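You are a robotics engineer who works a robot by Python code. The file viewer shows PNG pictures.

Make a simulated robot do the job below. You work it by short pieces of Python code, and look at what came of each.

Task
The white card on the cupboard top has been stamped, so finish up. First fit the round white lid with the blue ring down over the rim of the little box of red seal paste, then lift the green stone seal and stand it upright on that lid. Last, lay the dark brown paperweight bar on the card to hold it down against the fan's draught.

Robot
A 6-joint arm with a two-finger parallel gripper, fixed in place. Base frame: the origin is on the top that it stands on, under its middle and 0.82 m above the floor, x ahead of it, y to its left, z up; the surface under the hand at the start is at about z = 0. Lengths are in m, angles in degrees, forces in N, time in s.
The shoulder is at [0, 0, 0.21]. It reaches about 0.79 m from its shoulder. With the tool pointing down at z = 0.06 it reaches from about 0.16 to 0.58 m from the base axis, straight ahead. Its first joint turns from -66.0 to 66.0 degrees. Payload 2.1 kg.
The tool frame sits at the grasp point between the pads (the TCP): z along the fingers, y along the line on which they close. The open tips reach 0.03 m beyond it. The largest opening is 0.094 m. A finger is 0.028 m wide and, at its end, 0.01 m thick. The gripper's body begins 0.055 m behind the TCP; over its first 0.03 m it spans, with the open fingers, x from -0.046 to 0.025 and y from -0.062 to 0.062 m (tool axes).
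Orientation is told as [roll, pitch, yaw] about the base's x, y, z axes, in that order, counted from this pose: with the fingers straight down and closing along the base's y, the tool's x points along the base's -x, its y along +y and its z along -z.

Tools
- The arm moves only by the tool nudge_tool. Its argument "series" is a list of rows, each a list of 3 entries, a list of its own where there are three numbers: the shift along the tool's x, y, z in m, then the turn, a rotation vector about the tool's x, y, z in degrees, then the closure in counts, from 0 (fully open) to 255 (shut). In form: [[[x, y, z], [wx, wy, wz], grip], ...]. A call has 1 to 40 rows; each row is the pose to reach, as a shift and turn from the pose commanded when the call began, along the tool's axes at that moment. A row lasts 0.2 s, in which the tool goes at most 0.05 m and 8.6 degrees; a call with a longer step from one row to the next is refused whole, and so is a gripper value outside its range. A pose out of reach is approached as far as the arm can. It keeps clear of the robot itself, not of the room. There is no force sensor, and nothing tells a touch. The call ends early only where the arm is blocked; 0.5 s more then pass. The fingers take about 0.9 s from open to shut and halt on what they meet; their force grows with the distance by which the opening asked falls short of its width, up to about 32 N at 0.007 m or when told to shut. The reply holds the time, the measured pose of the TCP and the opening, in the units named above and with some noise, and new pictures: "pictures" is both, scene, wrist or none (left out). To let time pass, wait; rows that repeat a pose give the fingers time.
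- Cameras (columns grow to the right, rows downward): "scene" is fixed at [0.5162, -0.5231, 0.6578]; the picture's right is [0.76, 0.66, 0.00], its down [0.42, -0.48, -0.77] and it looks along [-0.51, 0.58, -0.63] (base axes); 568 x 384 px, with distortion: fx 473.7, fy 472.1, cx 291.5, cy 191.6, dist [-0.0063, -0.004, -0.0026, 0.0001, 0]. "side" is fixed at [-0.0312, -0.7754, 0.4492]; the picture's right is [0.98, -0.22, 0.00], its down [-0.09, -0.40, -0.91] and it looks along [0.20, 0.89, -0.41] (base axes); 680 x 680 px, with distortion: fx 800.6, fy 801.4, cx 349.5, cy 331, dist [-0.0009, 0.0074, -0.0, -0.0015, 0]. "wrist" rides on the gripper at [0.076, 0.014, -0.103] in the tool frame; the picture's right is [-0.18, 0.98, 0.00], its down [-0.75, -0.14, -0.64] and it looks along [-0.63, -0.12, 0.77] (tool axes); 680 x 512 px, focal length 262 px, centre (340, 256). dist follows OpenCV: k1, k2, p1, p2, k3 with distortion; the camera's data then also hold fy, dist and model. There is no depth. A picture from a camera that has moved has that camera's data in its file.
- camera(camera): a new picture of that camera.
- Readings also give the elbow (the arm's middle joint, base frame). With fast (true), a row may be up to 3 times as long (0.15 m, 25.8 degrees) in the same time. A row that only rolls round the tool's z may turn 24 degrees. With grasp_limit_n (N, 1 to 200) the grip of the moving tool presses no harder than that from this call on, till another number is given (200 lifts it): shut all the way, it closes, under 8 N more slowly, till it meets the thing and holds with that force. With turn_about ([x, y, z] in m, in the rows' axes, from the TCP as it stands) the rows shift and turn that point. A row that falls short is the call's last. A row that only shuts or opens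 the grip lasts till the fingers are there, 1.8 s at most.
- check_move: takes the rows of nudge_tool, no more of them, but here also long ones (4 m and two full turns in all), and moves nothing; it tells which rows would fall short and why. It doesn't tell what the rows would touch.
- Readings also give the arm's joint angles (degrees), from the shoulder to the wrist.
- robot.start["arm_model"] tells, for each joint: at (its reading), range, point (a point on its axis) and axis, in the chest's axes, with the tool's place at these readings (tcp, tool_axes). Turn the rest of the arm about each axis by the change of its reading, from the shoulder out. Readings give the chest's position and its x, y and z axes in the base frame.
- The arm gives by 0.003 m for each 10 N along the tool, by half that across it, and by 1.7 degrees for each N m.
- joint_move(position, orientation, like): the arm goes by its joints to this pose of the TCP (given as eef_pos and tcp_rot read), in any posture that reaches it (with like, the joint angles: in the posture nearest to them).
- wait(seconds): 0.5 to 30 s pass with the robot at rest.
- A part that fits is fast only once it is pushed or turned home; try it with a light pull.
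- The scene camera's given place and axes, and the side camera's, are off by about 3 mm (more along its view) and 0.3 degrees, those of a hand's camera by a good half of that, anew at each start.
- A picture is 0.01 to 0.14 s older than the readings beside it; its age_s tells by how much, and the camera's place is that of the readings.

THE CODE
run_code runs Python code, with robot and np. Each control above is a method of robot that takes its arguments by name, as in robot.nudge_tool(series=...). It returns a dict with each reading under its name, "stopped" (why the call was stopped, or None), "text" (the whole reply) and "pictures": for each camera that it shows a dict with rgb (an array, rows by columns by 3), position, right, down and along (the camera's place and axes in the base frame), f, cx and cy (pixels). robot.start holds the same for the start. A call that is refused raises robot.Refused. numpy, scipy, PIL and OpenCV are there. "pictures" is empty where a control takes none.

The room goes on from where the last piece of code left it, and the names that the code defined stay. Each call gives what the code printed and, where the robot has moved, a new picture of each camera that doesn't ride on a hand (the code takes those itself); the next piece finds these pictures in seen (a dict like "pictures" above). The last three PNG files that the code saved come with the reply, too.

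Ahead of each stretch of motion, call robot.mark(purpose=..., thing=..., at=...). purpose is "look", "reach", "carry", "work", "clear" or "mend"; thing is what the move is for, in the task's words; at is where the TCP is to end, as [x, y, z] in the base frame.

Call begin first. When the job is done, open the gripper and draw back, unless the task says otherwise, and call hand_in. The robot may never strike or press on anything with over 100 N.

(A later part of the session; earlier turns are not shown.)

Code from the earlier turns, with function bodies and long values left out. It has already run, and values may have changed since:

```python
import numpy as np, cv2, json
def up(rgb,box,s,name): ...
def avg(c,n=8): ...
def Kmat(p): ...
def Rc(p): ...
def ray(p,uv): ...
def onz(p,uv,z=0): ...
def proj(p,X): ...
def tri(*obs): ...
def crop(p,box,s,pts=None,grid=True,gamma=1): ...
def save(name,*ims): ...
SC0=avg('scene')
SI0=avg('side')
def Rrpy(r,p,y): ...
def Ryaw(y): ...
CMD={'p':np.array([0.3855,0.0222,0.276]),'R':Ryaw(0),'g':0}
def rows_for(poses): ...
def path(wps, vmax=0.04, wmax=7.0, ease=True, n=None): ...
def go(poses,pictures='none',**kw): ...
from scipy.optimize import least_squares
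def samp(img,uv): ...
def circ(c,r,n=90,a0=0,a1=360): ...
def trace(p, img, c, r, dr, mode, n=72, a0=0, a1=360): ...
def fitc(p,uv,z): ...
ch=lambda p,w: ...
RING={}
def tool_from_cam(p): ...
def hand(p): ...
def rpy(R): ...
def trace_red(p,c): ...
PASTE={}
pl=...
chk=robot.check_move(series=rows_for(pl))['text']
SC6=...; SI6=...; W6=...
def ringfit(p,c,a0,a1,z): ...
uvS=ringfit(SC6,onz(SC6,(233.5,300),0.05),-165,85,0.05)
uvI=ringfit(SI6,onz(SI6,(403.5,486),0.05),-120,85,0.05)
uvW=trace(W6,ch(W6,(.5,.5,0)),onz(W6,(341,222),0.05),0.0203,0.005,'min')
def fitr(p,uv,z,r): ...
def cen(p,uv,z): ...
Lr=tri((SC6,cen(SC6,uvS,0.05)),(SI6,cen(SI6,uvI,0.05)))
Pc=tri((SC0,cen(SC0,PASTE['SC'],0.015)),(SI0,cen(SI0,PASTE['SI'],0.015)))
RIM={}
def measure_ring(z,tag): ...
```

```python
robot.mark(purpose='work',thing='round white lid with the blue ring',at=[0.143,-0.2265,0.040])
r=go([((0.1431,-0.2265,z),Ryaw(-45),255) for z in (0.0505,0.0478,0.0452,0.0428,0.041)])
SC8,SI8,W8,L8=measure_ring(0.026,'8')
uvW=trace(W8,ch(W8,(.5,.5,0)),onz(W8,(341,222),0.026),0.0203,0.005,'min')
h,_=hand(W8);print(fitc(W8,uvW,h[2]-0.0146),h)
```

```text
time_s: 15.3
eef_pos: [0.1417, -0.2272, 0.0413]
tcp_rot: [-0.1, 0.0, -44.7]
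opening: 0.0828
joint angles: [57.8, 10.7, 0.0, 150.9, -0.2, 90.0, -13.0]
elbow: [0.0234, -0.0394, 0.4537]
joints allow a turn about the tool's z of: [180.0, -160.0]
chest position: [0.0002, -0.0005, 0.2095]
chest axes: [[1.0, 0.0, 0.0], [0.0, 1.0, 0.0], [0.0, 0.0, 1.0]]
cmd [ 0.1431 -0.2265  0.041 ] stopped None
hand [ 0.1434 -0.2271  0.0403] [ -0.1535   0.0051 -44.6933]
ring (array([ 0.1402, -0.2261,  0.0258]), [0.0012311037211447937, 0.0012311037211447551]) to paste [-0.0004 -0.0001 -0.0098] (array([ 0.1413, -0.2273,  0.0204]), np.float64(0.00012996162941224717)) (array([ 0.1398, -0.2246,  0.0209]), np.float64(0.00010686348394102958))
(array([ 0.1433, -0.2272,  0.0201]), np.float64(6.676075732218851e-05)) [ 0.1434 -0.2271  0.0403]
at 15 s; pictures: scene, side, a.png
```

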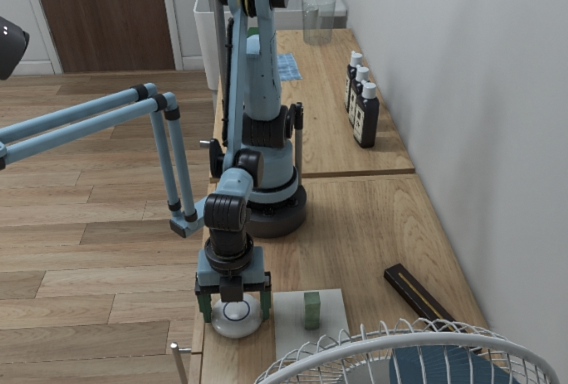

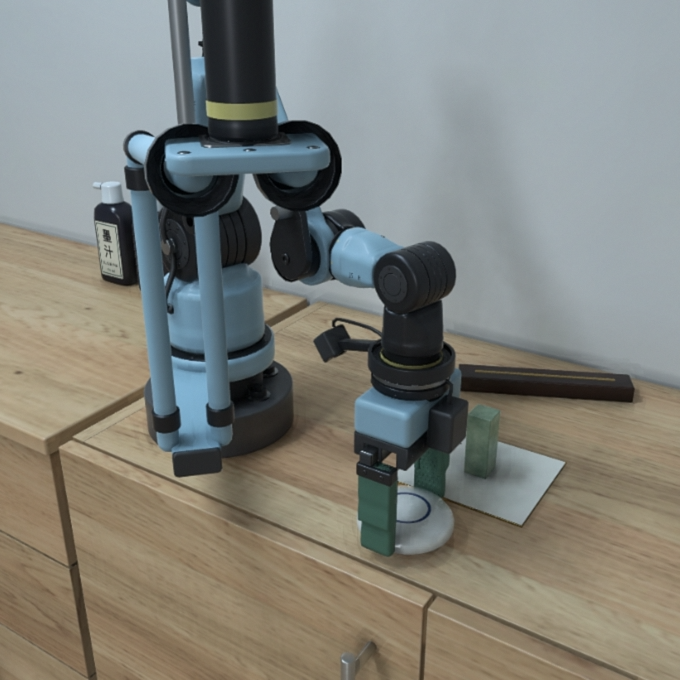

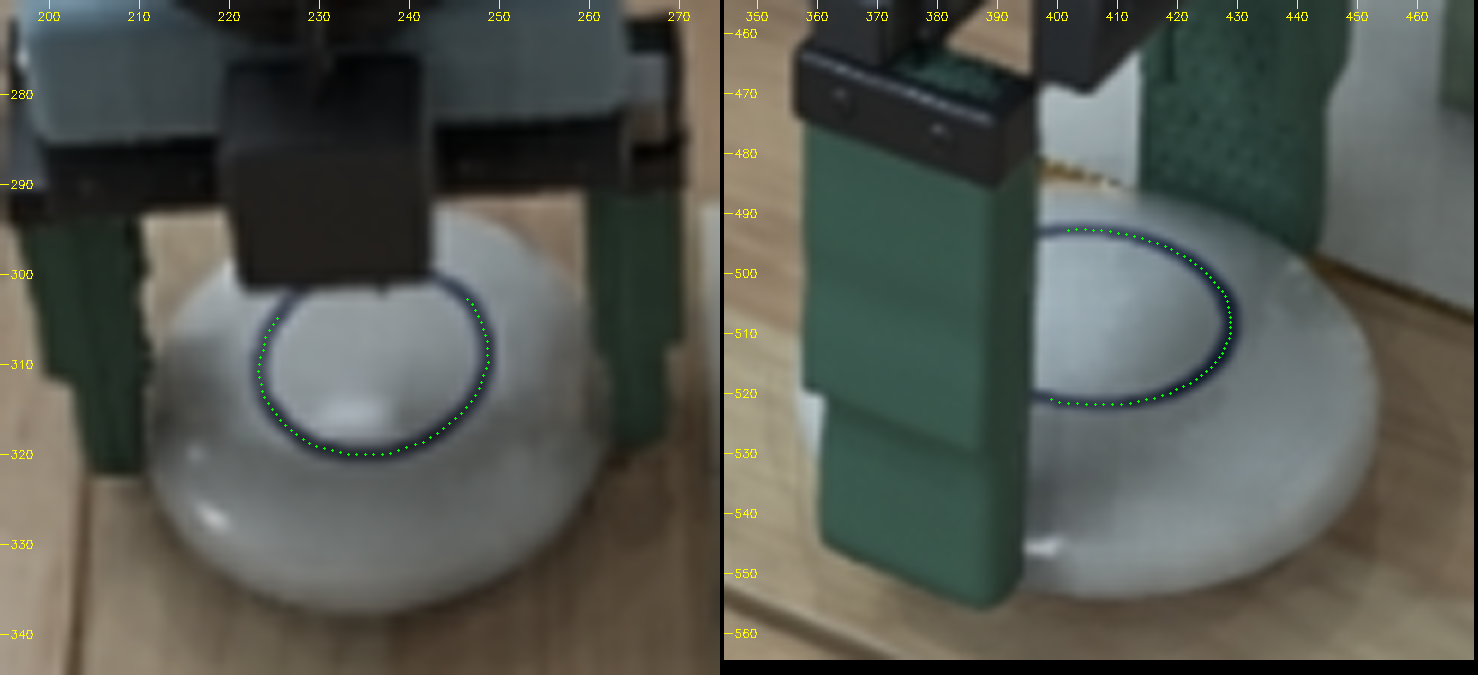

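```python
robot.mark(purpose='work',thing='round white lid with the blue ring',at=[0.143,-0.2265,0.037])
r=go([((0.1430,-0.2265,z),Ryaw(-45),255) for z in (0.0388,0.037)])
SC9,SI9,W9,L9=measure_ring(0.025,'9')
uvW=trace(W9,ch(W9,(.5,.5,0)),onz(W9,(341,222),0.026),0.0203,0.005,'min')
h,_=hand(W9);print(fitc(W9,uvW,h[2]-0.0146),h)
```

```text
time_s: 16.0
eef_pos: [0.1419, -0.2274, 0.04]
tcp_rot: [-0.1, 0.1, -44.6]
opening: 0.0823
joint angles: [57.8, 11.4, 0.0, 151.5, -0.1, 90.1, -13.2]
elbow: [0.0251, -0.0399, 0.4534]
joints allow a turn about the tool's z of: [180.0, -160.0]
chest position: [0.0002, -0.0005, 0.2095]
chest axes: [[1.0, 0.0, 0.0], [0.0, 1.0, 0.0], [0.0, 0.0, 1.0]]
cmd [ 0.143  -0.2265  0.037 ] stopped None
hand [ 0.144  -0.2266  0.0388] [ -0.0339   0.0967 -44.539 ]
ring (array([ 0.1402, -0.2258,  0.0256]), [0.001168217857660697, 0.0011682178576605414]) to paste [-0.0004 -0.0004 -0.0096] (array([ 0.1409, -0.2266,  0.0204]), np.float64(0.00013294090201740078)) (array([ 0.1401, -0.2235,  0.0207]), np.float64(8.165465307553243e-05))
(array([ 0.1445, -0.2275,  0.0204]), np.float64(6.88540304572595e-05)) [ 0.144  -0.2266  0.0388]
at 16 s; pictures: scene, side, a.png
```

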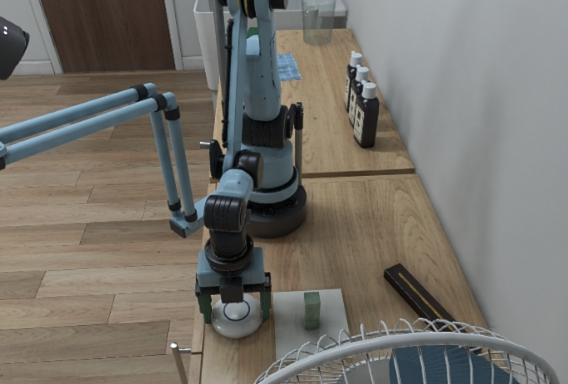

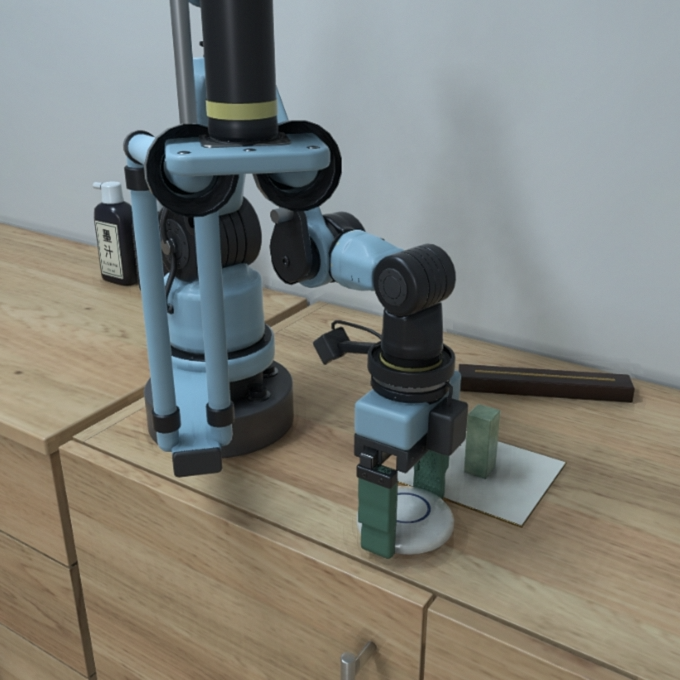

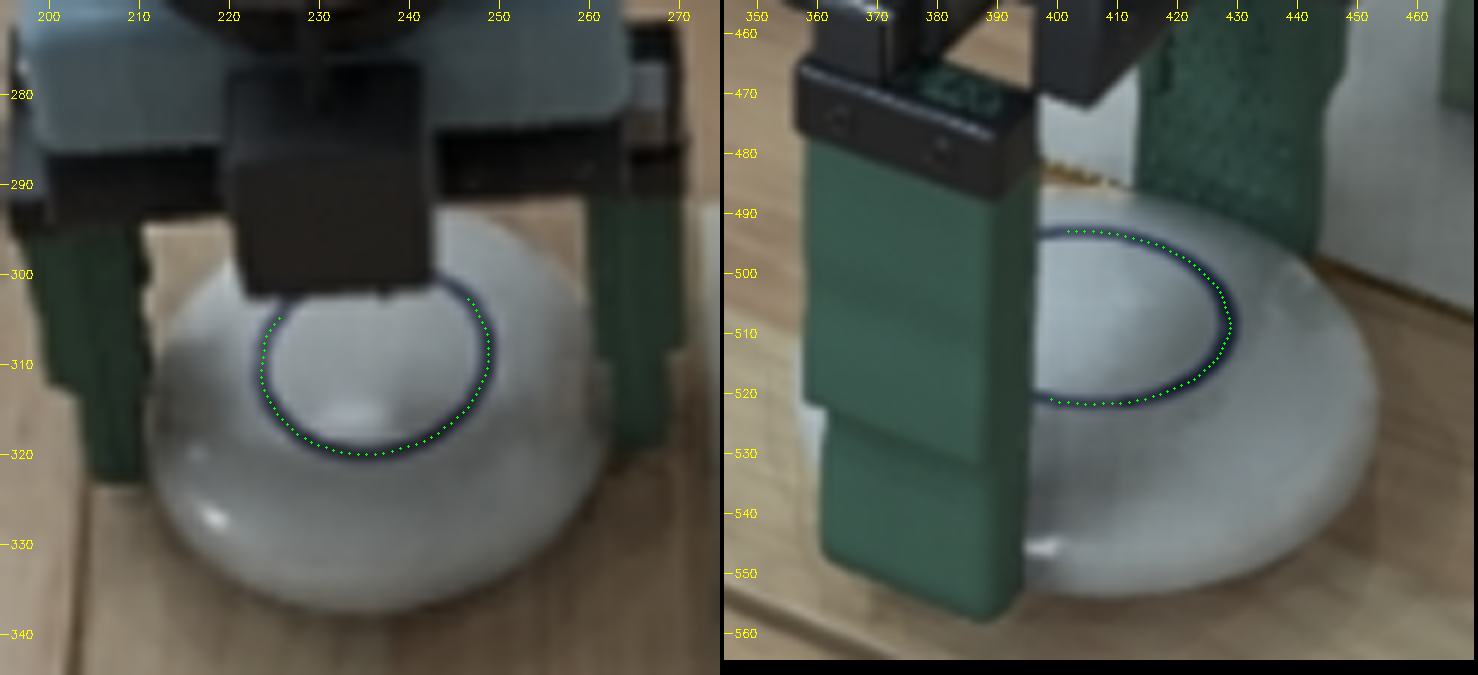

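```python
save('a.png',crop(W6,(490,150,660,280),7))
save('b.png',crop(W9,(500,150,680,340),6))
save('c.png',crop(W6,(420,20,680,280),4))
```

```text
at 16 s; pictures: a.png, b.png, c.png
```

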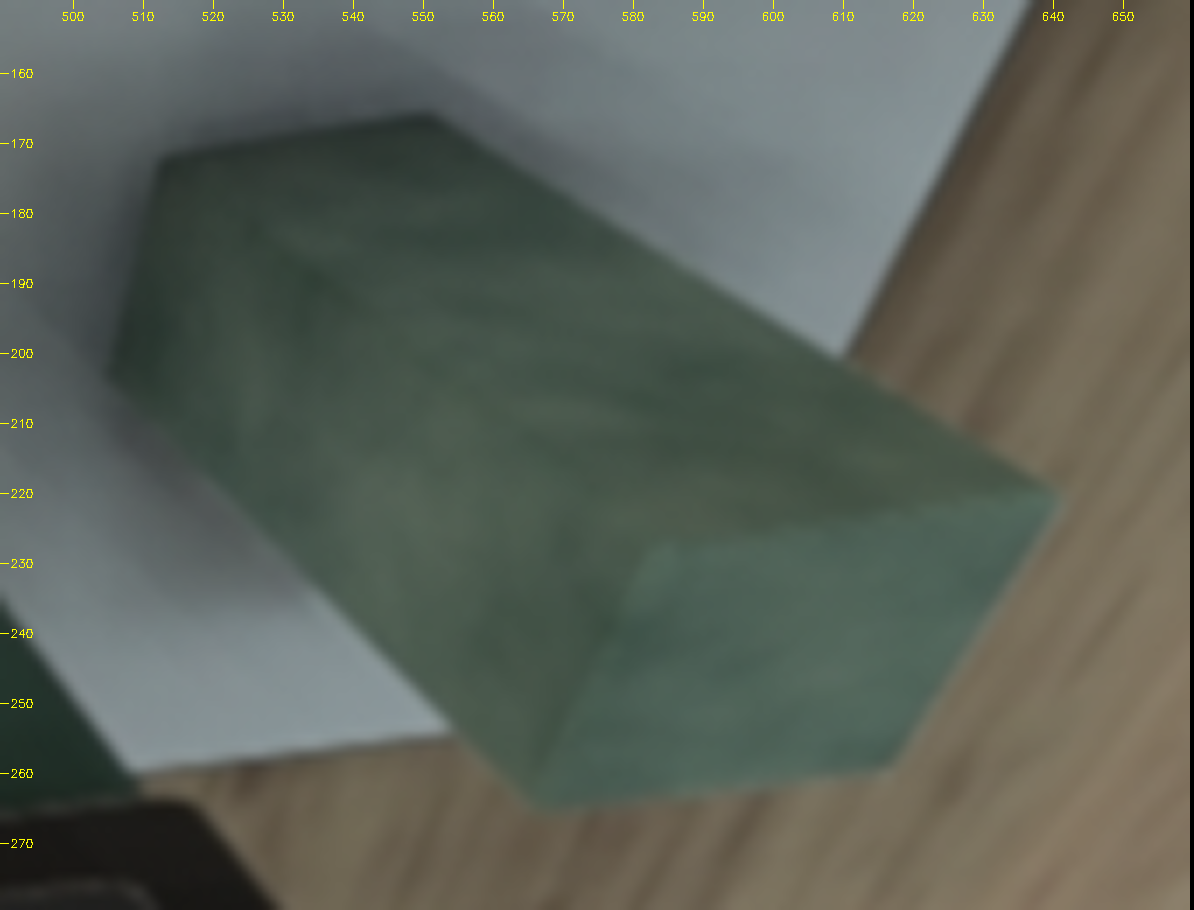

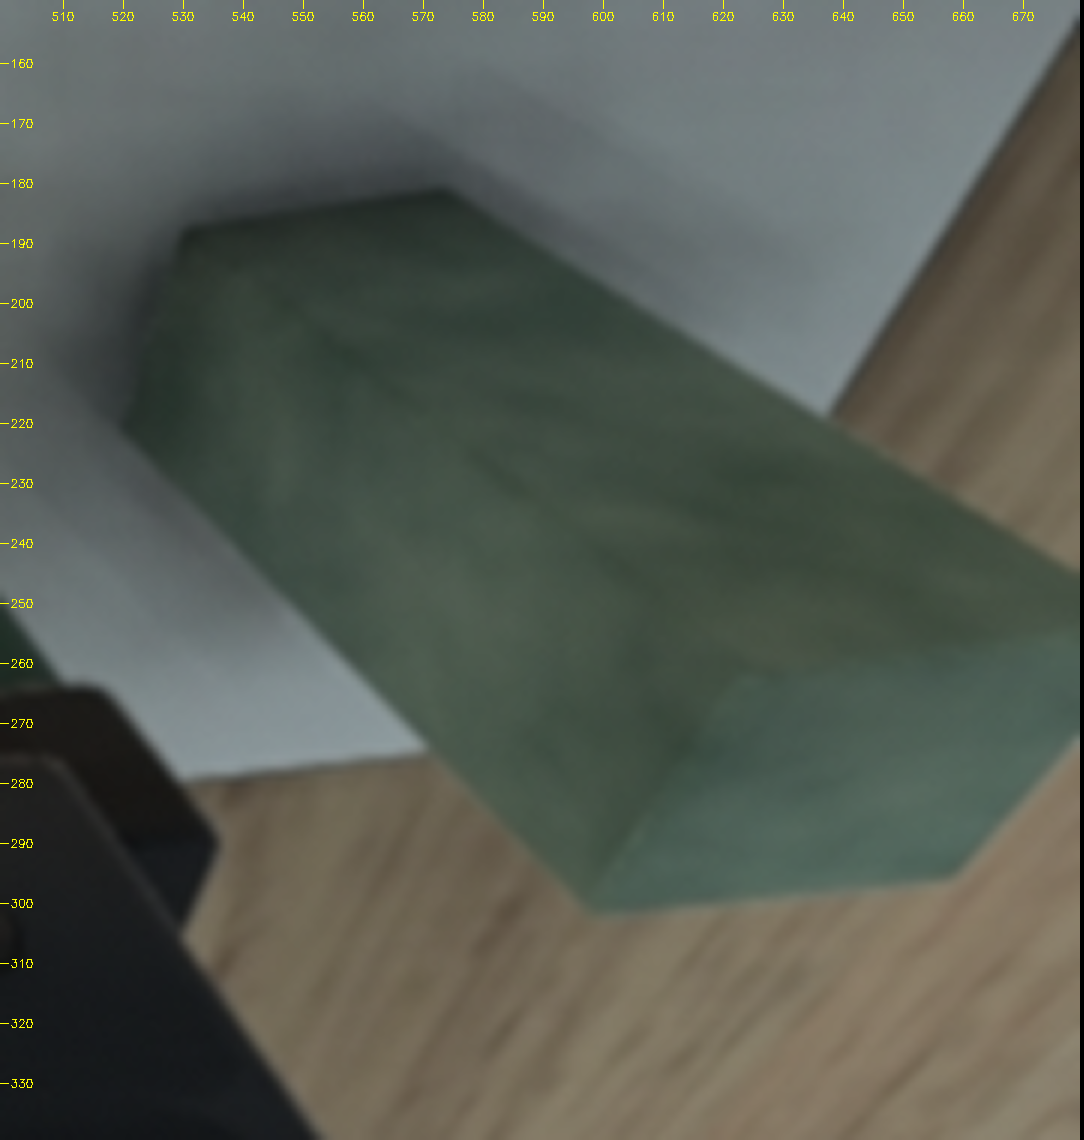

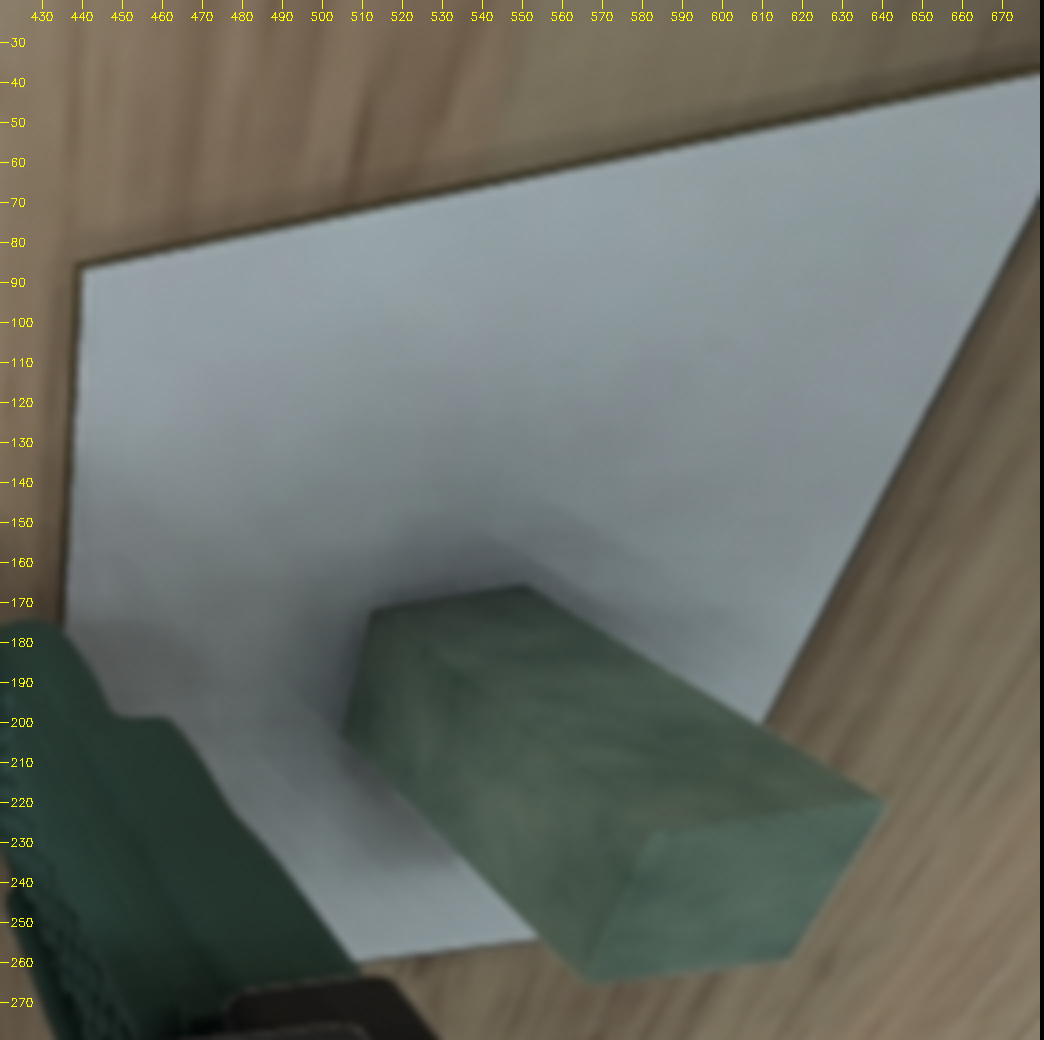

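```python
B=np.array([onz(W6,q,0.002) for q in [(512.5,171.8),(551,165.5),(504.7,203.5)]]);print(B,(B[1]+B[2])/2)
B9=np.array([onz(W9,q,0.002) for q in [(530,187.5),(574,180.5),(519.3,221)]]);print(B9,(B9[1]+B9[2])/2)
for z in (0.066,0.068):
    T=np.array([onz(W6,q,z) for q in [(582.5,227),(641.5,219.5),(617,259),(565.5,265.5)]]);print(T,T.mean(0))
    print([np.degrees(np.arctan2(*(T[(i+1)%4]-T[i])[[1,0]])).round(1) for i in range(4)])
print('card corner',onz(W6,(439.5,86),0.002))
```

```text
[[ 0.2263 -0.1551  0.002 ]
 [ 0.2427 -0.1388  0.002 ]
 [ 0.2427 -0.1715  0.002 ]] [ 0.2427 -0.1551  0.002 ]
[[ 0.226  -0.1559  0.002 ]
 [ 0.2422 -0.1396  0.002 ]
 [ 0.2418 -0.1722  0.002 ]] [ 0.242  -0.1559  0.002 ]
[[ 0.2263 -0.1553  0.066 ]
 [ 0.2438 -0.1383  0.066 ]
 [ 0.2609 -0.1547  0.066 ]
 [ 0.244  -0.1718  0.066 ]] [ 0.2437 -0.155   0.066 ]
[np.float64(44.2), np.float64(-43.8), np.float64(-134.7), np.float64(137.1)]
[[ 0.2237 -0.1554  0.068 ]
 [ 0.2409 -0.1388  0.068 ]
 [ 0.2577 -0.1549  0.068 ]
 [ 0.2411 -0.1716  0.068 ]] [ 0.2408 -0.1552  0.068 ]
[np.float64(44.2), np.float64(-43.8), np.float64(-134.7), np.float64(137.1)]
card corner [ 0.1517 -0.1499  0.002 ]
at 16 s; pictures: none, as the robot has not moved
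```

```python
robot.mark(purpose='clear',thing='round white lid with the blue ring',at=[0.143,-0.2265,0.037])
r=go([(CMD['p'].copy(),Ryaw(-45),0)])
assert r['opening']>0.091
SEAL=np.array([0.2415,-0.1553,0.052])
pl=path([((0.1435,-0.226,0.066),-45,0),((0.165,-0.21,0.107),-45,50),((0.21,-0.178,0.120),-45,100),((0.237,-0.1585,0.108),-45,110),((0.2415,-0.1553,0.085),-45,110),(SEAL,-45,110)],vmax=0.028)
for p,R,g in pl: print(p,round(g))
robot.mark(purpose='reach',thing='green stone seal',at=SEAL.tolist())
r=go(pl)
SC10=avg('scene');SI10=avg('side');W10=avg('wrist',4)
print(hand(W10)[0],rpy(hand(W10)[1]))
save('a.png',crop(W10,(0,0,680,400),2,grid=False))
save('b.png',crop(SC10,(195,255,355,355),5),crop(SI10,(345,400,545,570),4))
```

```text
time_s: 16.8
eef_pos: [0.1426, -0.2281, 0.0368]
tcp_rot: [-0.2, 0.1, -45.2]
opening: 0.0939
joint angles: [57.8, 12.1, 0.0, 152.4, -0.1, 90.1, -12.6]
elbow: [0.0272, -0.042, 0.4539]
joints allow a turn about the tool's z of: [180.0, -160.0]
chest position: [0.0002, -0.0005, 0.2095]
chest axes: [[1.0, 0.0, 0.0], [0.0, 1.0, 0.0], [0.0, 0.0, 1.0]]
cmd [ 0.143  -0.2265  0.037 ] stopped None
[ 0.1431 -0.2264  0.0467] 0
[ 0.1435 -0.226   0.066 ] 0
[ 0.1506 -0.2206  0.0891] 18
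[ 0.1647 -0.2102  0.1068] 50
[ 0.1839 -0.1965  0.1154] 76
[ 0.204  -0.1823  0.1197] 96
[ 0.2241 -0.1678  0.1169] 106
[ 0.2392 -0.1569  0.1019] 110
[ 0.2415 -0.1553  0.0771] 110
[ 0.2415 -0.1553  0.0604] 110
[ 0.2415 -0.1553  0.052 ] 110
time_s: 19.5
eef_pos: [0.2419, -0.1567, 0.0507]
tcp_rot: [-0.2, 0.1, -45.2]
opening: 0.0539
joint angles: [32.9, 11.3, 0.0, 146.0, 0.0, 90.2, 12.3]
elbow: [0.0375, -0.028, 0.4555]
joints allow a turn about the tool's z of: [160.0, -180.0]
chest position: [0.0002, -0.0005, 0.2095]
chest axes: [[1.0, 0.0, 0.0], [0.0, 1.0, 0.0], [0.0, 0.0, 1.0]]
cmd [ 0.2415 -0.1553  0.052 ] stopped None
[ 0.2432 -0.1566  0.0519] [ -0.1168   0.2599 -45.0154]
at 19 s; pictures: scene, side, a.png, b.png
```

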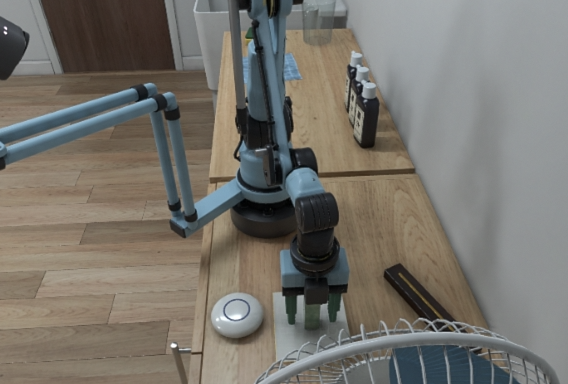

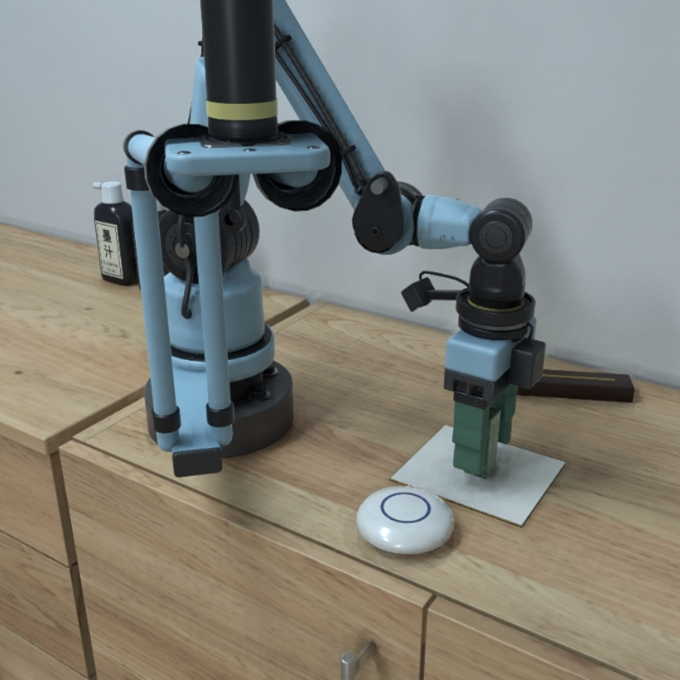

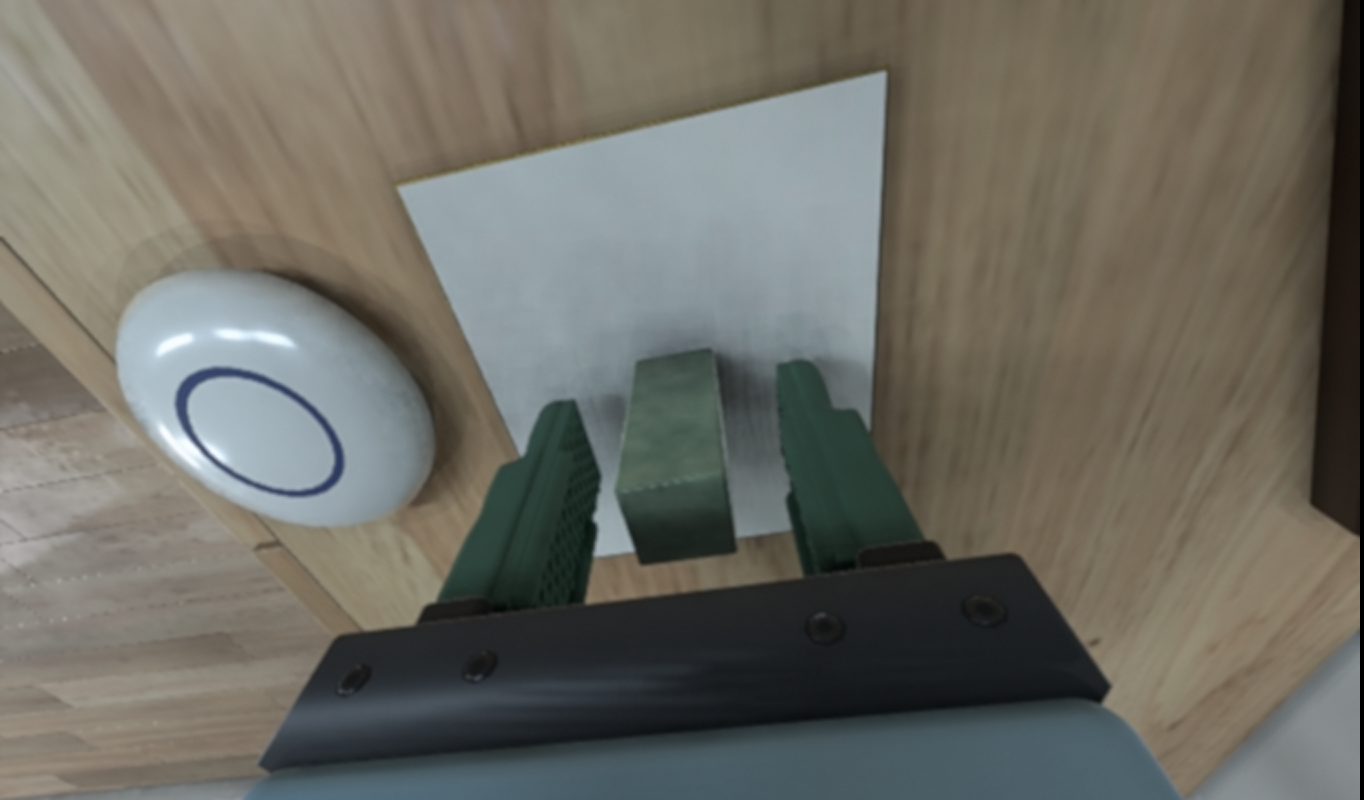

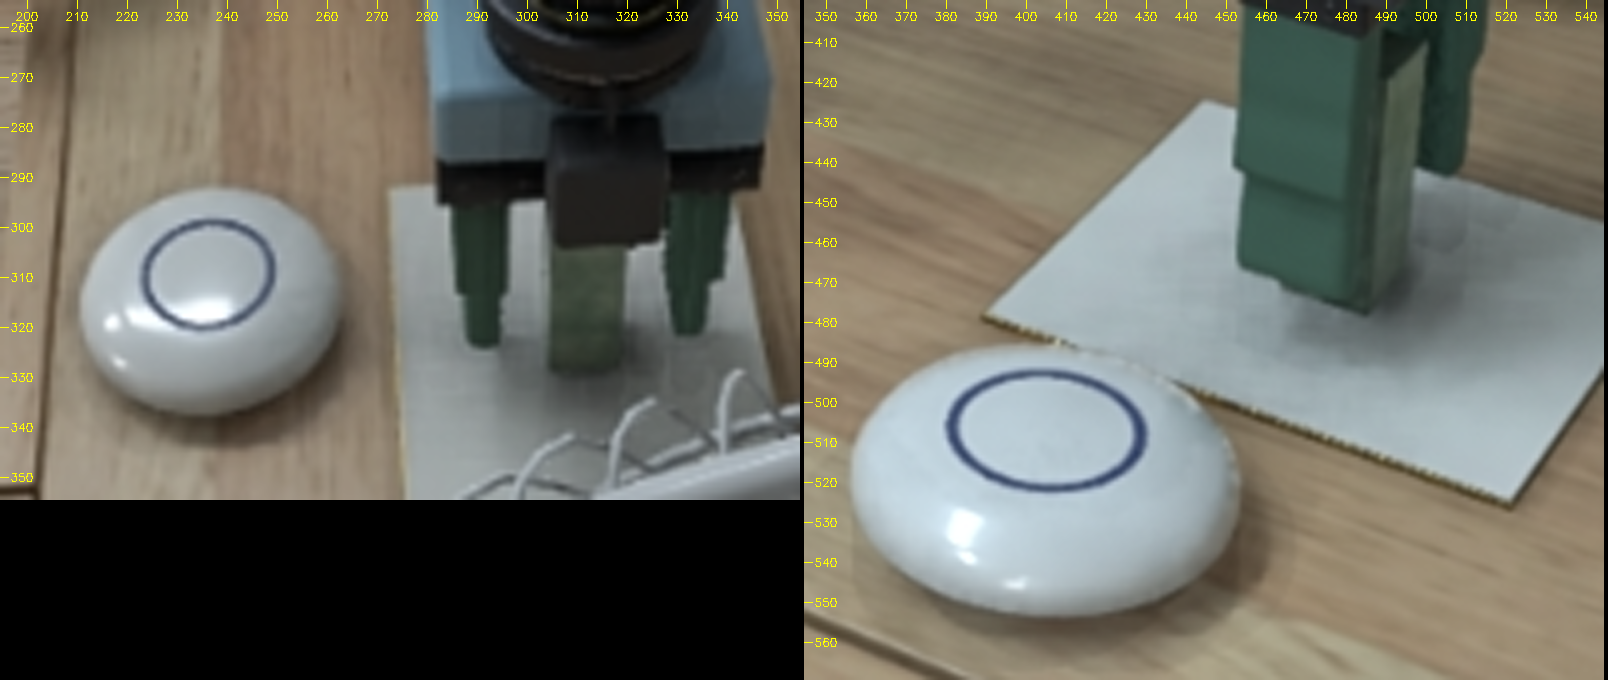

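```python
# lid level check: free circle fit in the hand camera
uvL=trace(W10,ch(W10,(.5,.5,0)),np.array([0.1435,-0.227,0.0256]),0.0203,0.006,'min')
print('lid ring',fitc(W10,uvL,0.0256),fitc(W10,uvL,0.0245))
def fit3(p,uv,r=0.0202):
    rs=[ray(p,q) for q in uv];o=rs[0][0];V=np.array([v for _,v in rs])
    def f(t):
        n=np.array([t[3],t[4],1]);n=n/np.linalg.norm(n);X=o+V*(((t[:3]-o)@n)/(V@n))[:,None]
        return np.linalg.norm(X-t[:3],axis=1)-r
    s=least_squares(f,[0.1435,-0.227,0.0256,0,0],x_scale=[.001,.001,.001,.02,.02]);return s.x[:3],np.degrees(s.x[3:]),np.std(s.fun)
print(fit3(W10,uvL))
robot.mark(purpose='reach',thing='green stone seal',at=SEAL.tolist())
r=go([(SEAL,Ryaw(-45),255)],grasp_limit_n=16)
W11=avg('wrist',4);SC11=avg('scene',4)
print(hand(W11)[0],rpy(hand(W11)[1]))
save('a.png',crop(W11,(270,150,410,300),7))
```

```text
lid ring (array([ 0.1452, -0.2273,  0.0202]), np.float64(6.677521854168251e-05)) (array([ 0.1448, -0.2284,  0.0204]), np.float64(6.734205606598608e-05))
(array([ 0.1453, -0.2271,  0.0258]), array([-0.032 , -0.1126]), np.float64(6.47491216210843e-05))
time_s: 21.2
eef_pos: [0.2419, -0.1568, 0.0508]
tcp_rot: [-0.1, 0.1, -45.2]
opening: 0.0282
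joint angles: [32.9, 11.3, 0.0, 146.0, 0.0, 90.2, 12.3]
elbow: [0.0375, -0.028, 0.4555]
joints allow a turn about the tool's z of: [160.0, -180.0]
chest position: [0.0002, -0.0005, 0.2095]
chest axes: [[1.0, 0.0, 0.0], [0.0, 1.0, 0.0], [0.0, 0.0, 1.0]]
cmd [ 0.2415 -0.1553  0.052 ] stopped None
[ 0.2431 -0.1567  0.0519] [ -0.1037   0.2644 -45.0228]
at 21 s; pictures: scene, side, a.png
```

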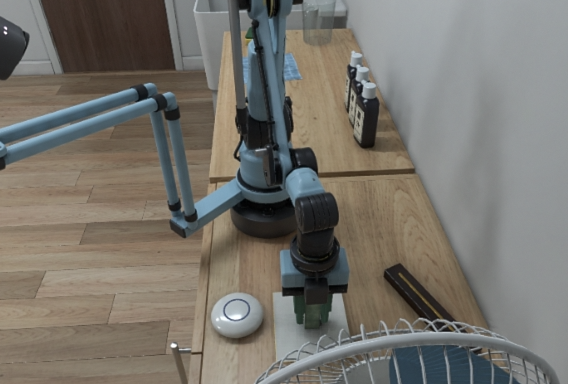

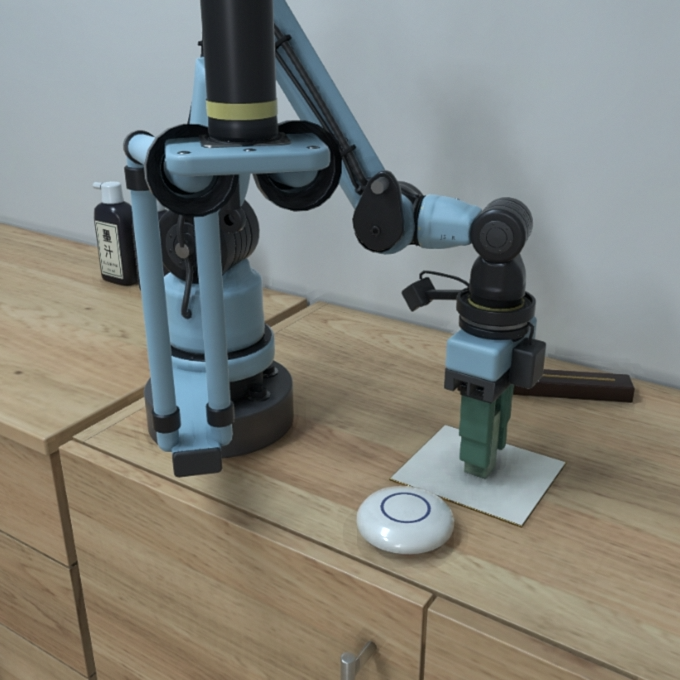

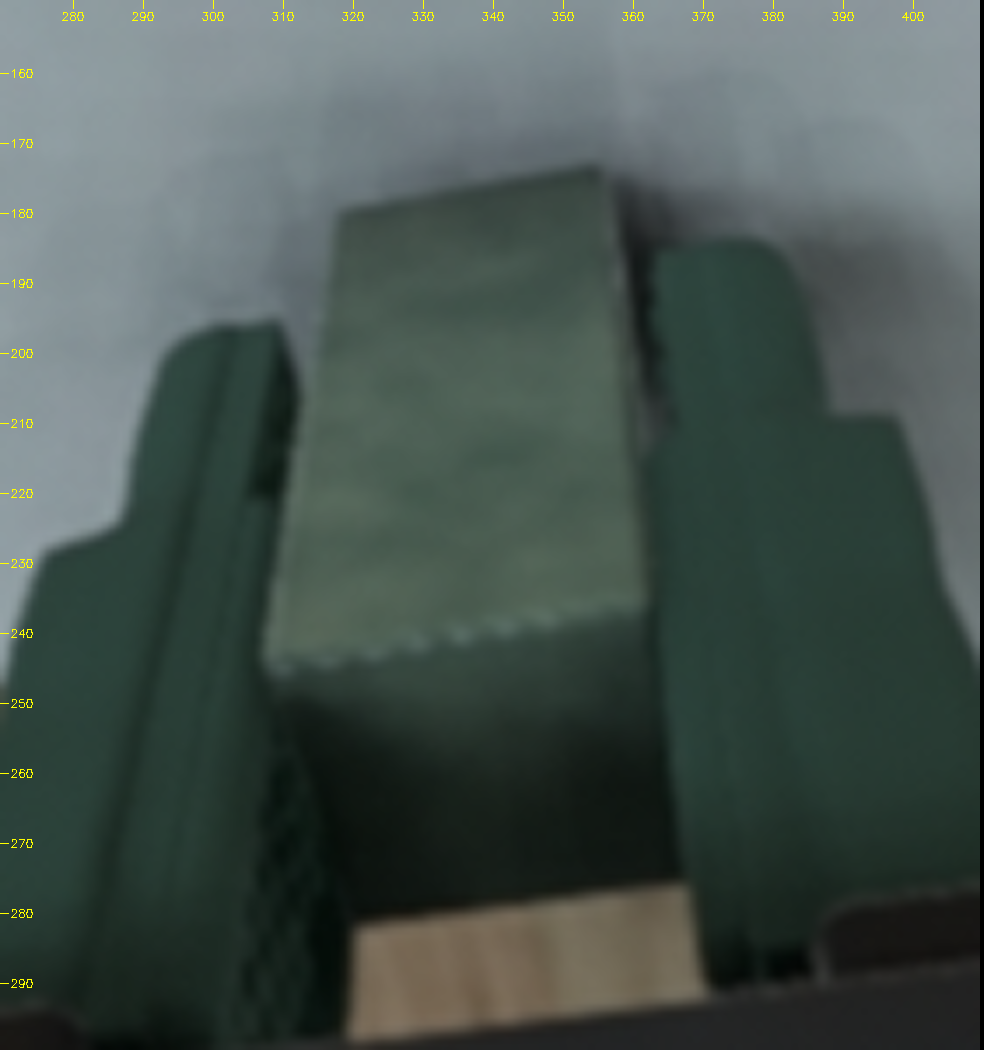

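```python
h,Rh=hand(W11)
a,b=[onz(W11,q,0.002) for q in [(317.8,179.8),(355.5,173.3)]]
w=np.linalg.norm(a-b);mid=Rh.T@((a+b)/2-h);print('width',w,'near edge in tool',mid)
off=mid-np.array([w/2,0,0]);print('seal foot in tool',off)
tgt=np.array([0.1431,-0.2263,0.079])-np.r_[(Ryaw(-45)@off)[:2],0];print(tgt)
pl=path([((0.2412,-0.1555,0.074),-45,255),((0.222,-0.169,0.099),-45,255),((0.17,-0.207,0.102),-45,255),((tgt[0]+0.002,tgt[1]+0.0015,0.090),-45,255),(tgt,-45,255)],vmax=0.025)
for p,R,g in pl: print(p)
robot.mark(purpose='carry',thing='green stone seal',at=[float(tgt[0]),float(tgt[1]),0.0755])
r=go(pl)
SC12=avg('scene');SI12=avg('side');W12=avg('wrist',4)
print(hand(W12)[0],rpy(hand(W12)[1]))
save('a.png',crop(W12,(240,110,440,310),5))
save('b.png',crop(SC12,(195,255,355,365),5),crop(SI12,(345,400,575,570),4))
```

```text
width 0.02326133197486961 near edge in tool [ 0.0122 -0.0004  0.0499]
seal foot in tool [ 0.0006 -0.0004  0.0499]
[ 0.1438 -0.2264  0.079 ]
[ 0.2415 -0.1553  0.061 ]
[ 0.2403 -0.1561  0.0788]
[ 0.2279 -0.1649  0.0962]
[ 0.2094 -0.1781  0.1004]
[ 0.1905 -0.1919  0.1016]
[ 0.1717 -0.2058  0.102 ]
[ 0.1534 -0.2193  0.0971]
[ 0.1448 -0.2257  0.0867]
[ 0.1438 -0.2264  0.079 ]
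time_s: 23.5
eef_pos: [0.1431, -0.2259, 0.0771]
tcp_rot: [-0.2, 0.1, -45.2]
opening: 0.0281
joint angles: [57.7, 0.7, 0.0, 138.4, -0.1, 90.2, -12.5]
elbow: [0.0022, -0.001, 0.4598]
joints allow a turn about the tool's z of: [180.0, -160.0]
chest position: [0.0002, -0.0005, 0.2095]
chest axes: [[1.0, 0.0, 0.0], [0.0, 1.0, 0.0], [0.0, 0.0, 1.0]]
cmd [ 0.1438 -0.2264  0.079 ] stopped None
[ 0.1445 -0.2271  0.0772] [  0.0338   0.0962 -45.1654]
at 23 s; pictures: scene, side, a.png, b.png
```

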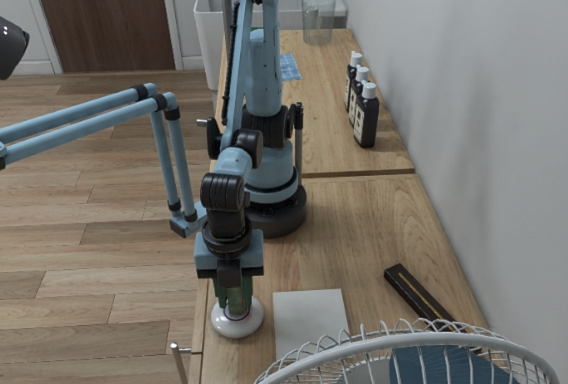

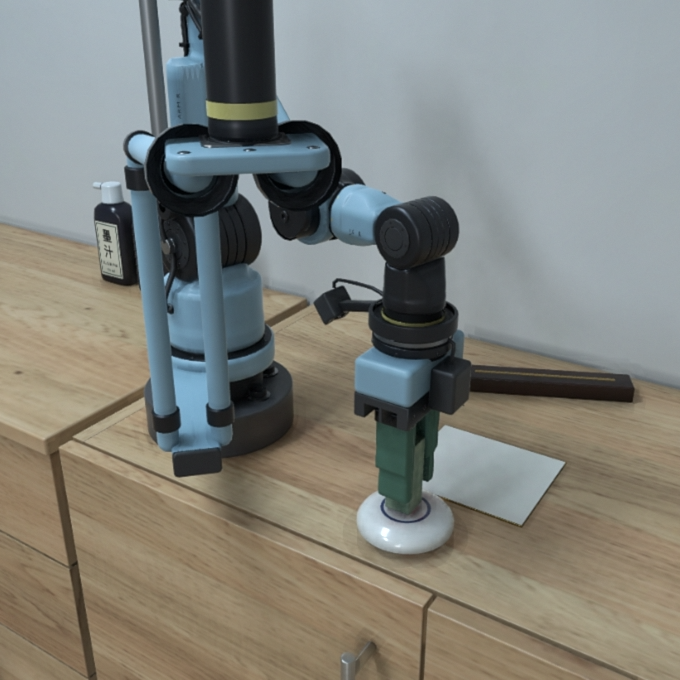

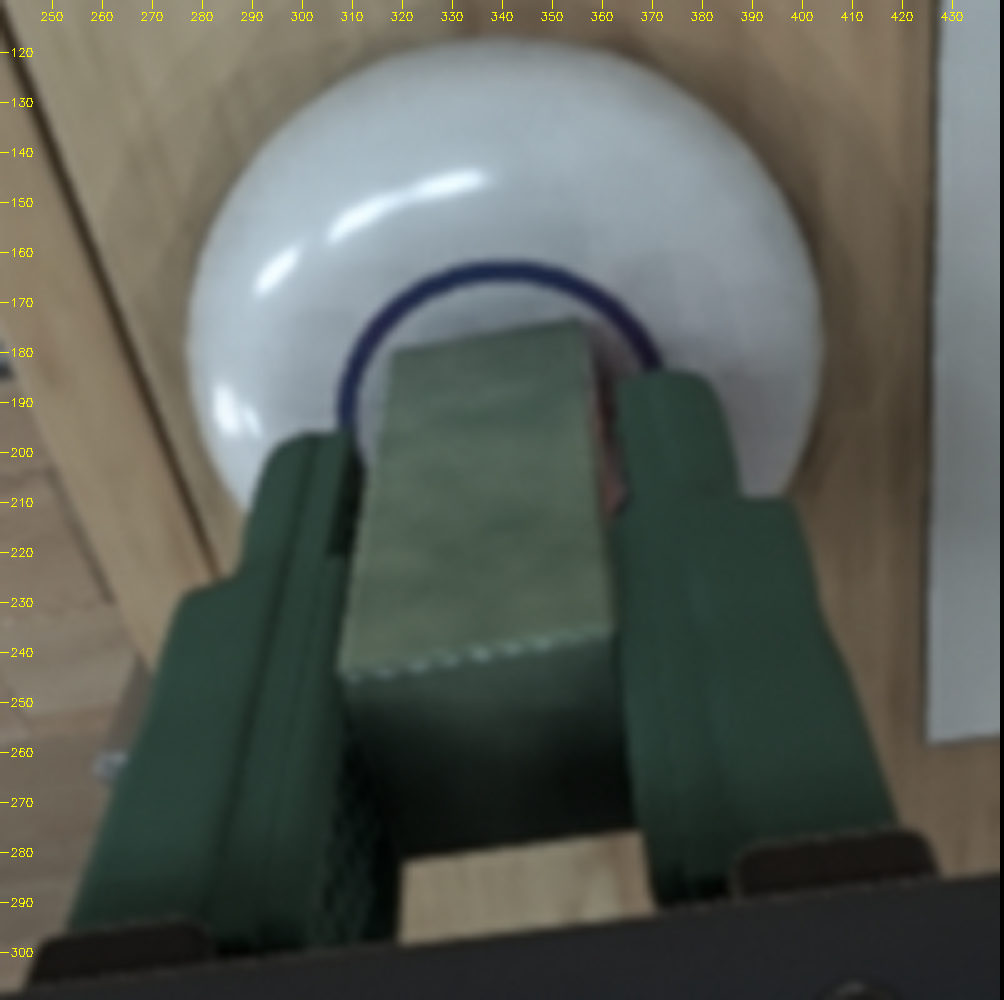

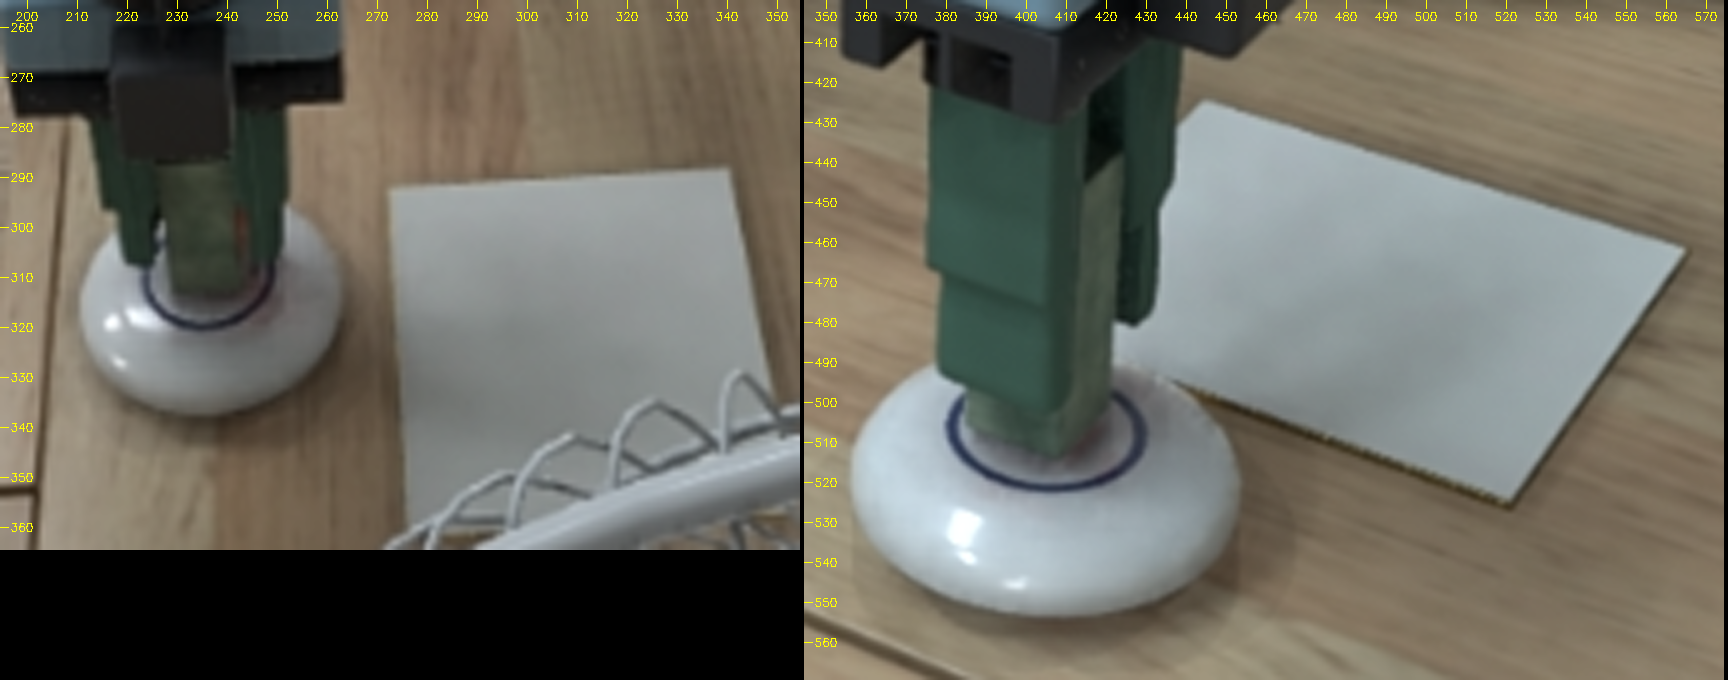

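```python
save('a.png',crop(SC12,(215,285,260,330),14),crop(SI12,(375,485,435,530),14))
print('ring',L9)
for z in (0.0256,0.028,0.030):
    pts=[L9[:2]+0.0163*np.array(d) for d in [(0,-1),(1,0),(-1,0)]]
    print(z,[proj(SI12,[*q,z])[0]-(proj(SI12,L9)[0]-cen(SI12,ringfit(SI12,onz(SI12,(405,507),0.0256),-190,10,0.0256),0.0256)) for q in pts],[proj(SC12,[*q,z])[0]-(proj(SC12,L9)[0]-cen(SC12,ringfit(SC12,onz(SC12,(236,309.5),0.0256),-120,30,0.0256),0.0256)) for q in pts[:2]])
```

```text
ring [ 0.1402 -0.2258  0.0256]
0.0256 [array([410.5254, 518.3462]), array([423.161 , 504.5108]), array([387.0938, 509.4487])] [array([228.8651, 315.8259]), array([243.3299, 314.9895])]
0.028 [array([410.6154, 516.0353]), array([423.2662, 502.2395]), array([387.1493, 507.163 ])] [array([228.7376, 314.9187]), array([243.2319, 314.0822])]
0.03 [array([410.6905, 514.1045]), array([423.3541, 500.3418]), array([387.1956, 505.2533])] [array([228.6309, 314.1599]), array([243.15  , 313.3232])]
at 23 s; pictures: a.png
```

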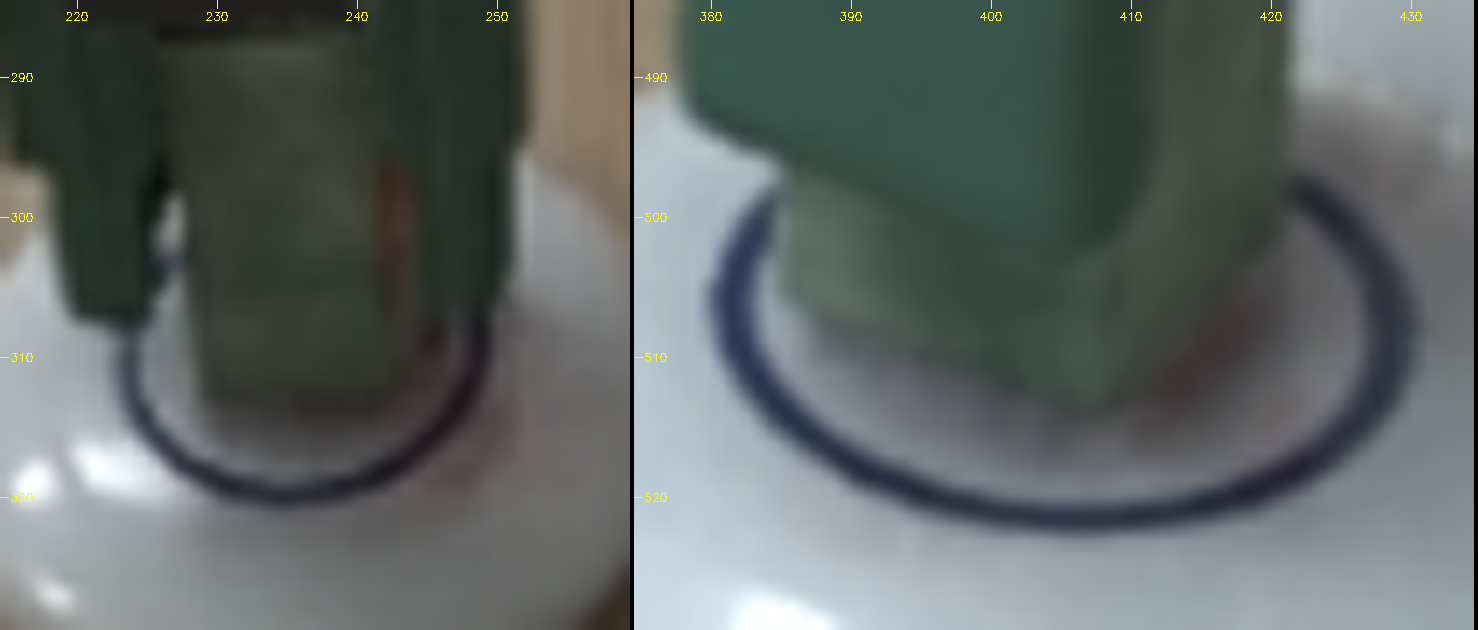

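```python
robot.mark(purpose='carry',thing='green stone seal',at=[0.145,-0.2276,0.0745])
r=go([((0.1448,-0.2274,0.0772),Ryaw(-45),255),((0.145,-0.2276,0.0755),Ryaw(-45),255),((0.145,-0.2276,0.0744),Ryaw(-45),255)])
SC13=avg('scene');SI13=avg('side');W13=avg('wrist',4)
print(hand(W13)[0],rpy(hand(W13)[1]))
save('a.png',crop(SC13,(215,285,260,330),14),crop(SI13,(375,485,435,530),14))
save('b.png',crop(W12,(290,150,390,300),6),crop(W13,(290,150,390,300),6))
```

```text
time_s: 24.4
eef_pos: [0.1453, -0.2297, 0.0747]
tcp_rot: [-0.1, 0.2, -45.2]
opening: 0.0281
joint angles: [57.7, 1.9, 0.0, 139.3, -0.1, 90.3, -12.5]
elbow: [0.0049, -0.0047, 0.4616]
joints allow a turn about the tool's z of: [180.0, -160.0]
chest position: [0.0002, -0.0005, 0.2095]
chest axes: [[1.0, 0.0, 0.0], [0.0, 1.0, 0.0], [0.0, 0.0, 1.0]]
cmd [ 0.145  -0.2276  0.0744] stopped None
[ 0.1447 -0.2297  0.0746] [ -0.0683   0.3765 -45.1711]
at 24 s; pictures: scene, side, a.png, b.png
```

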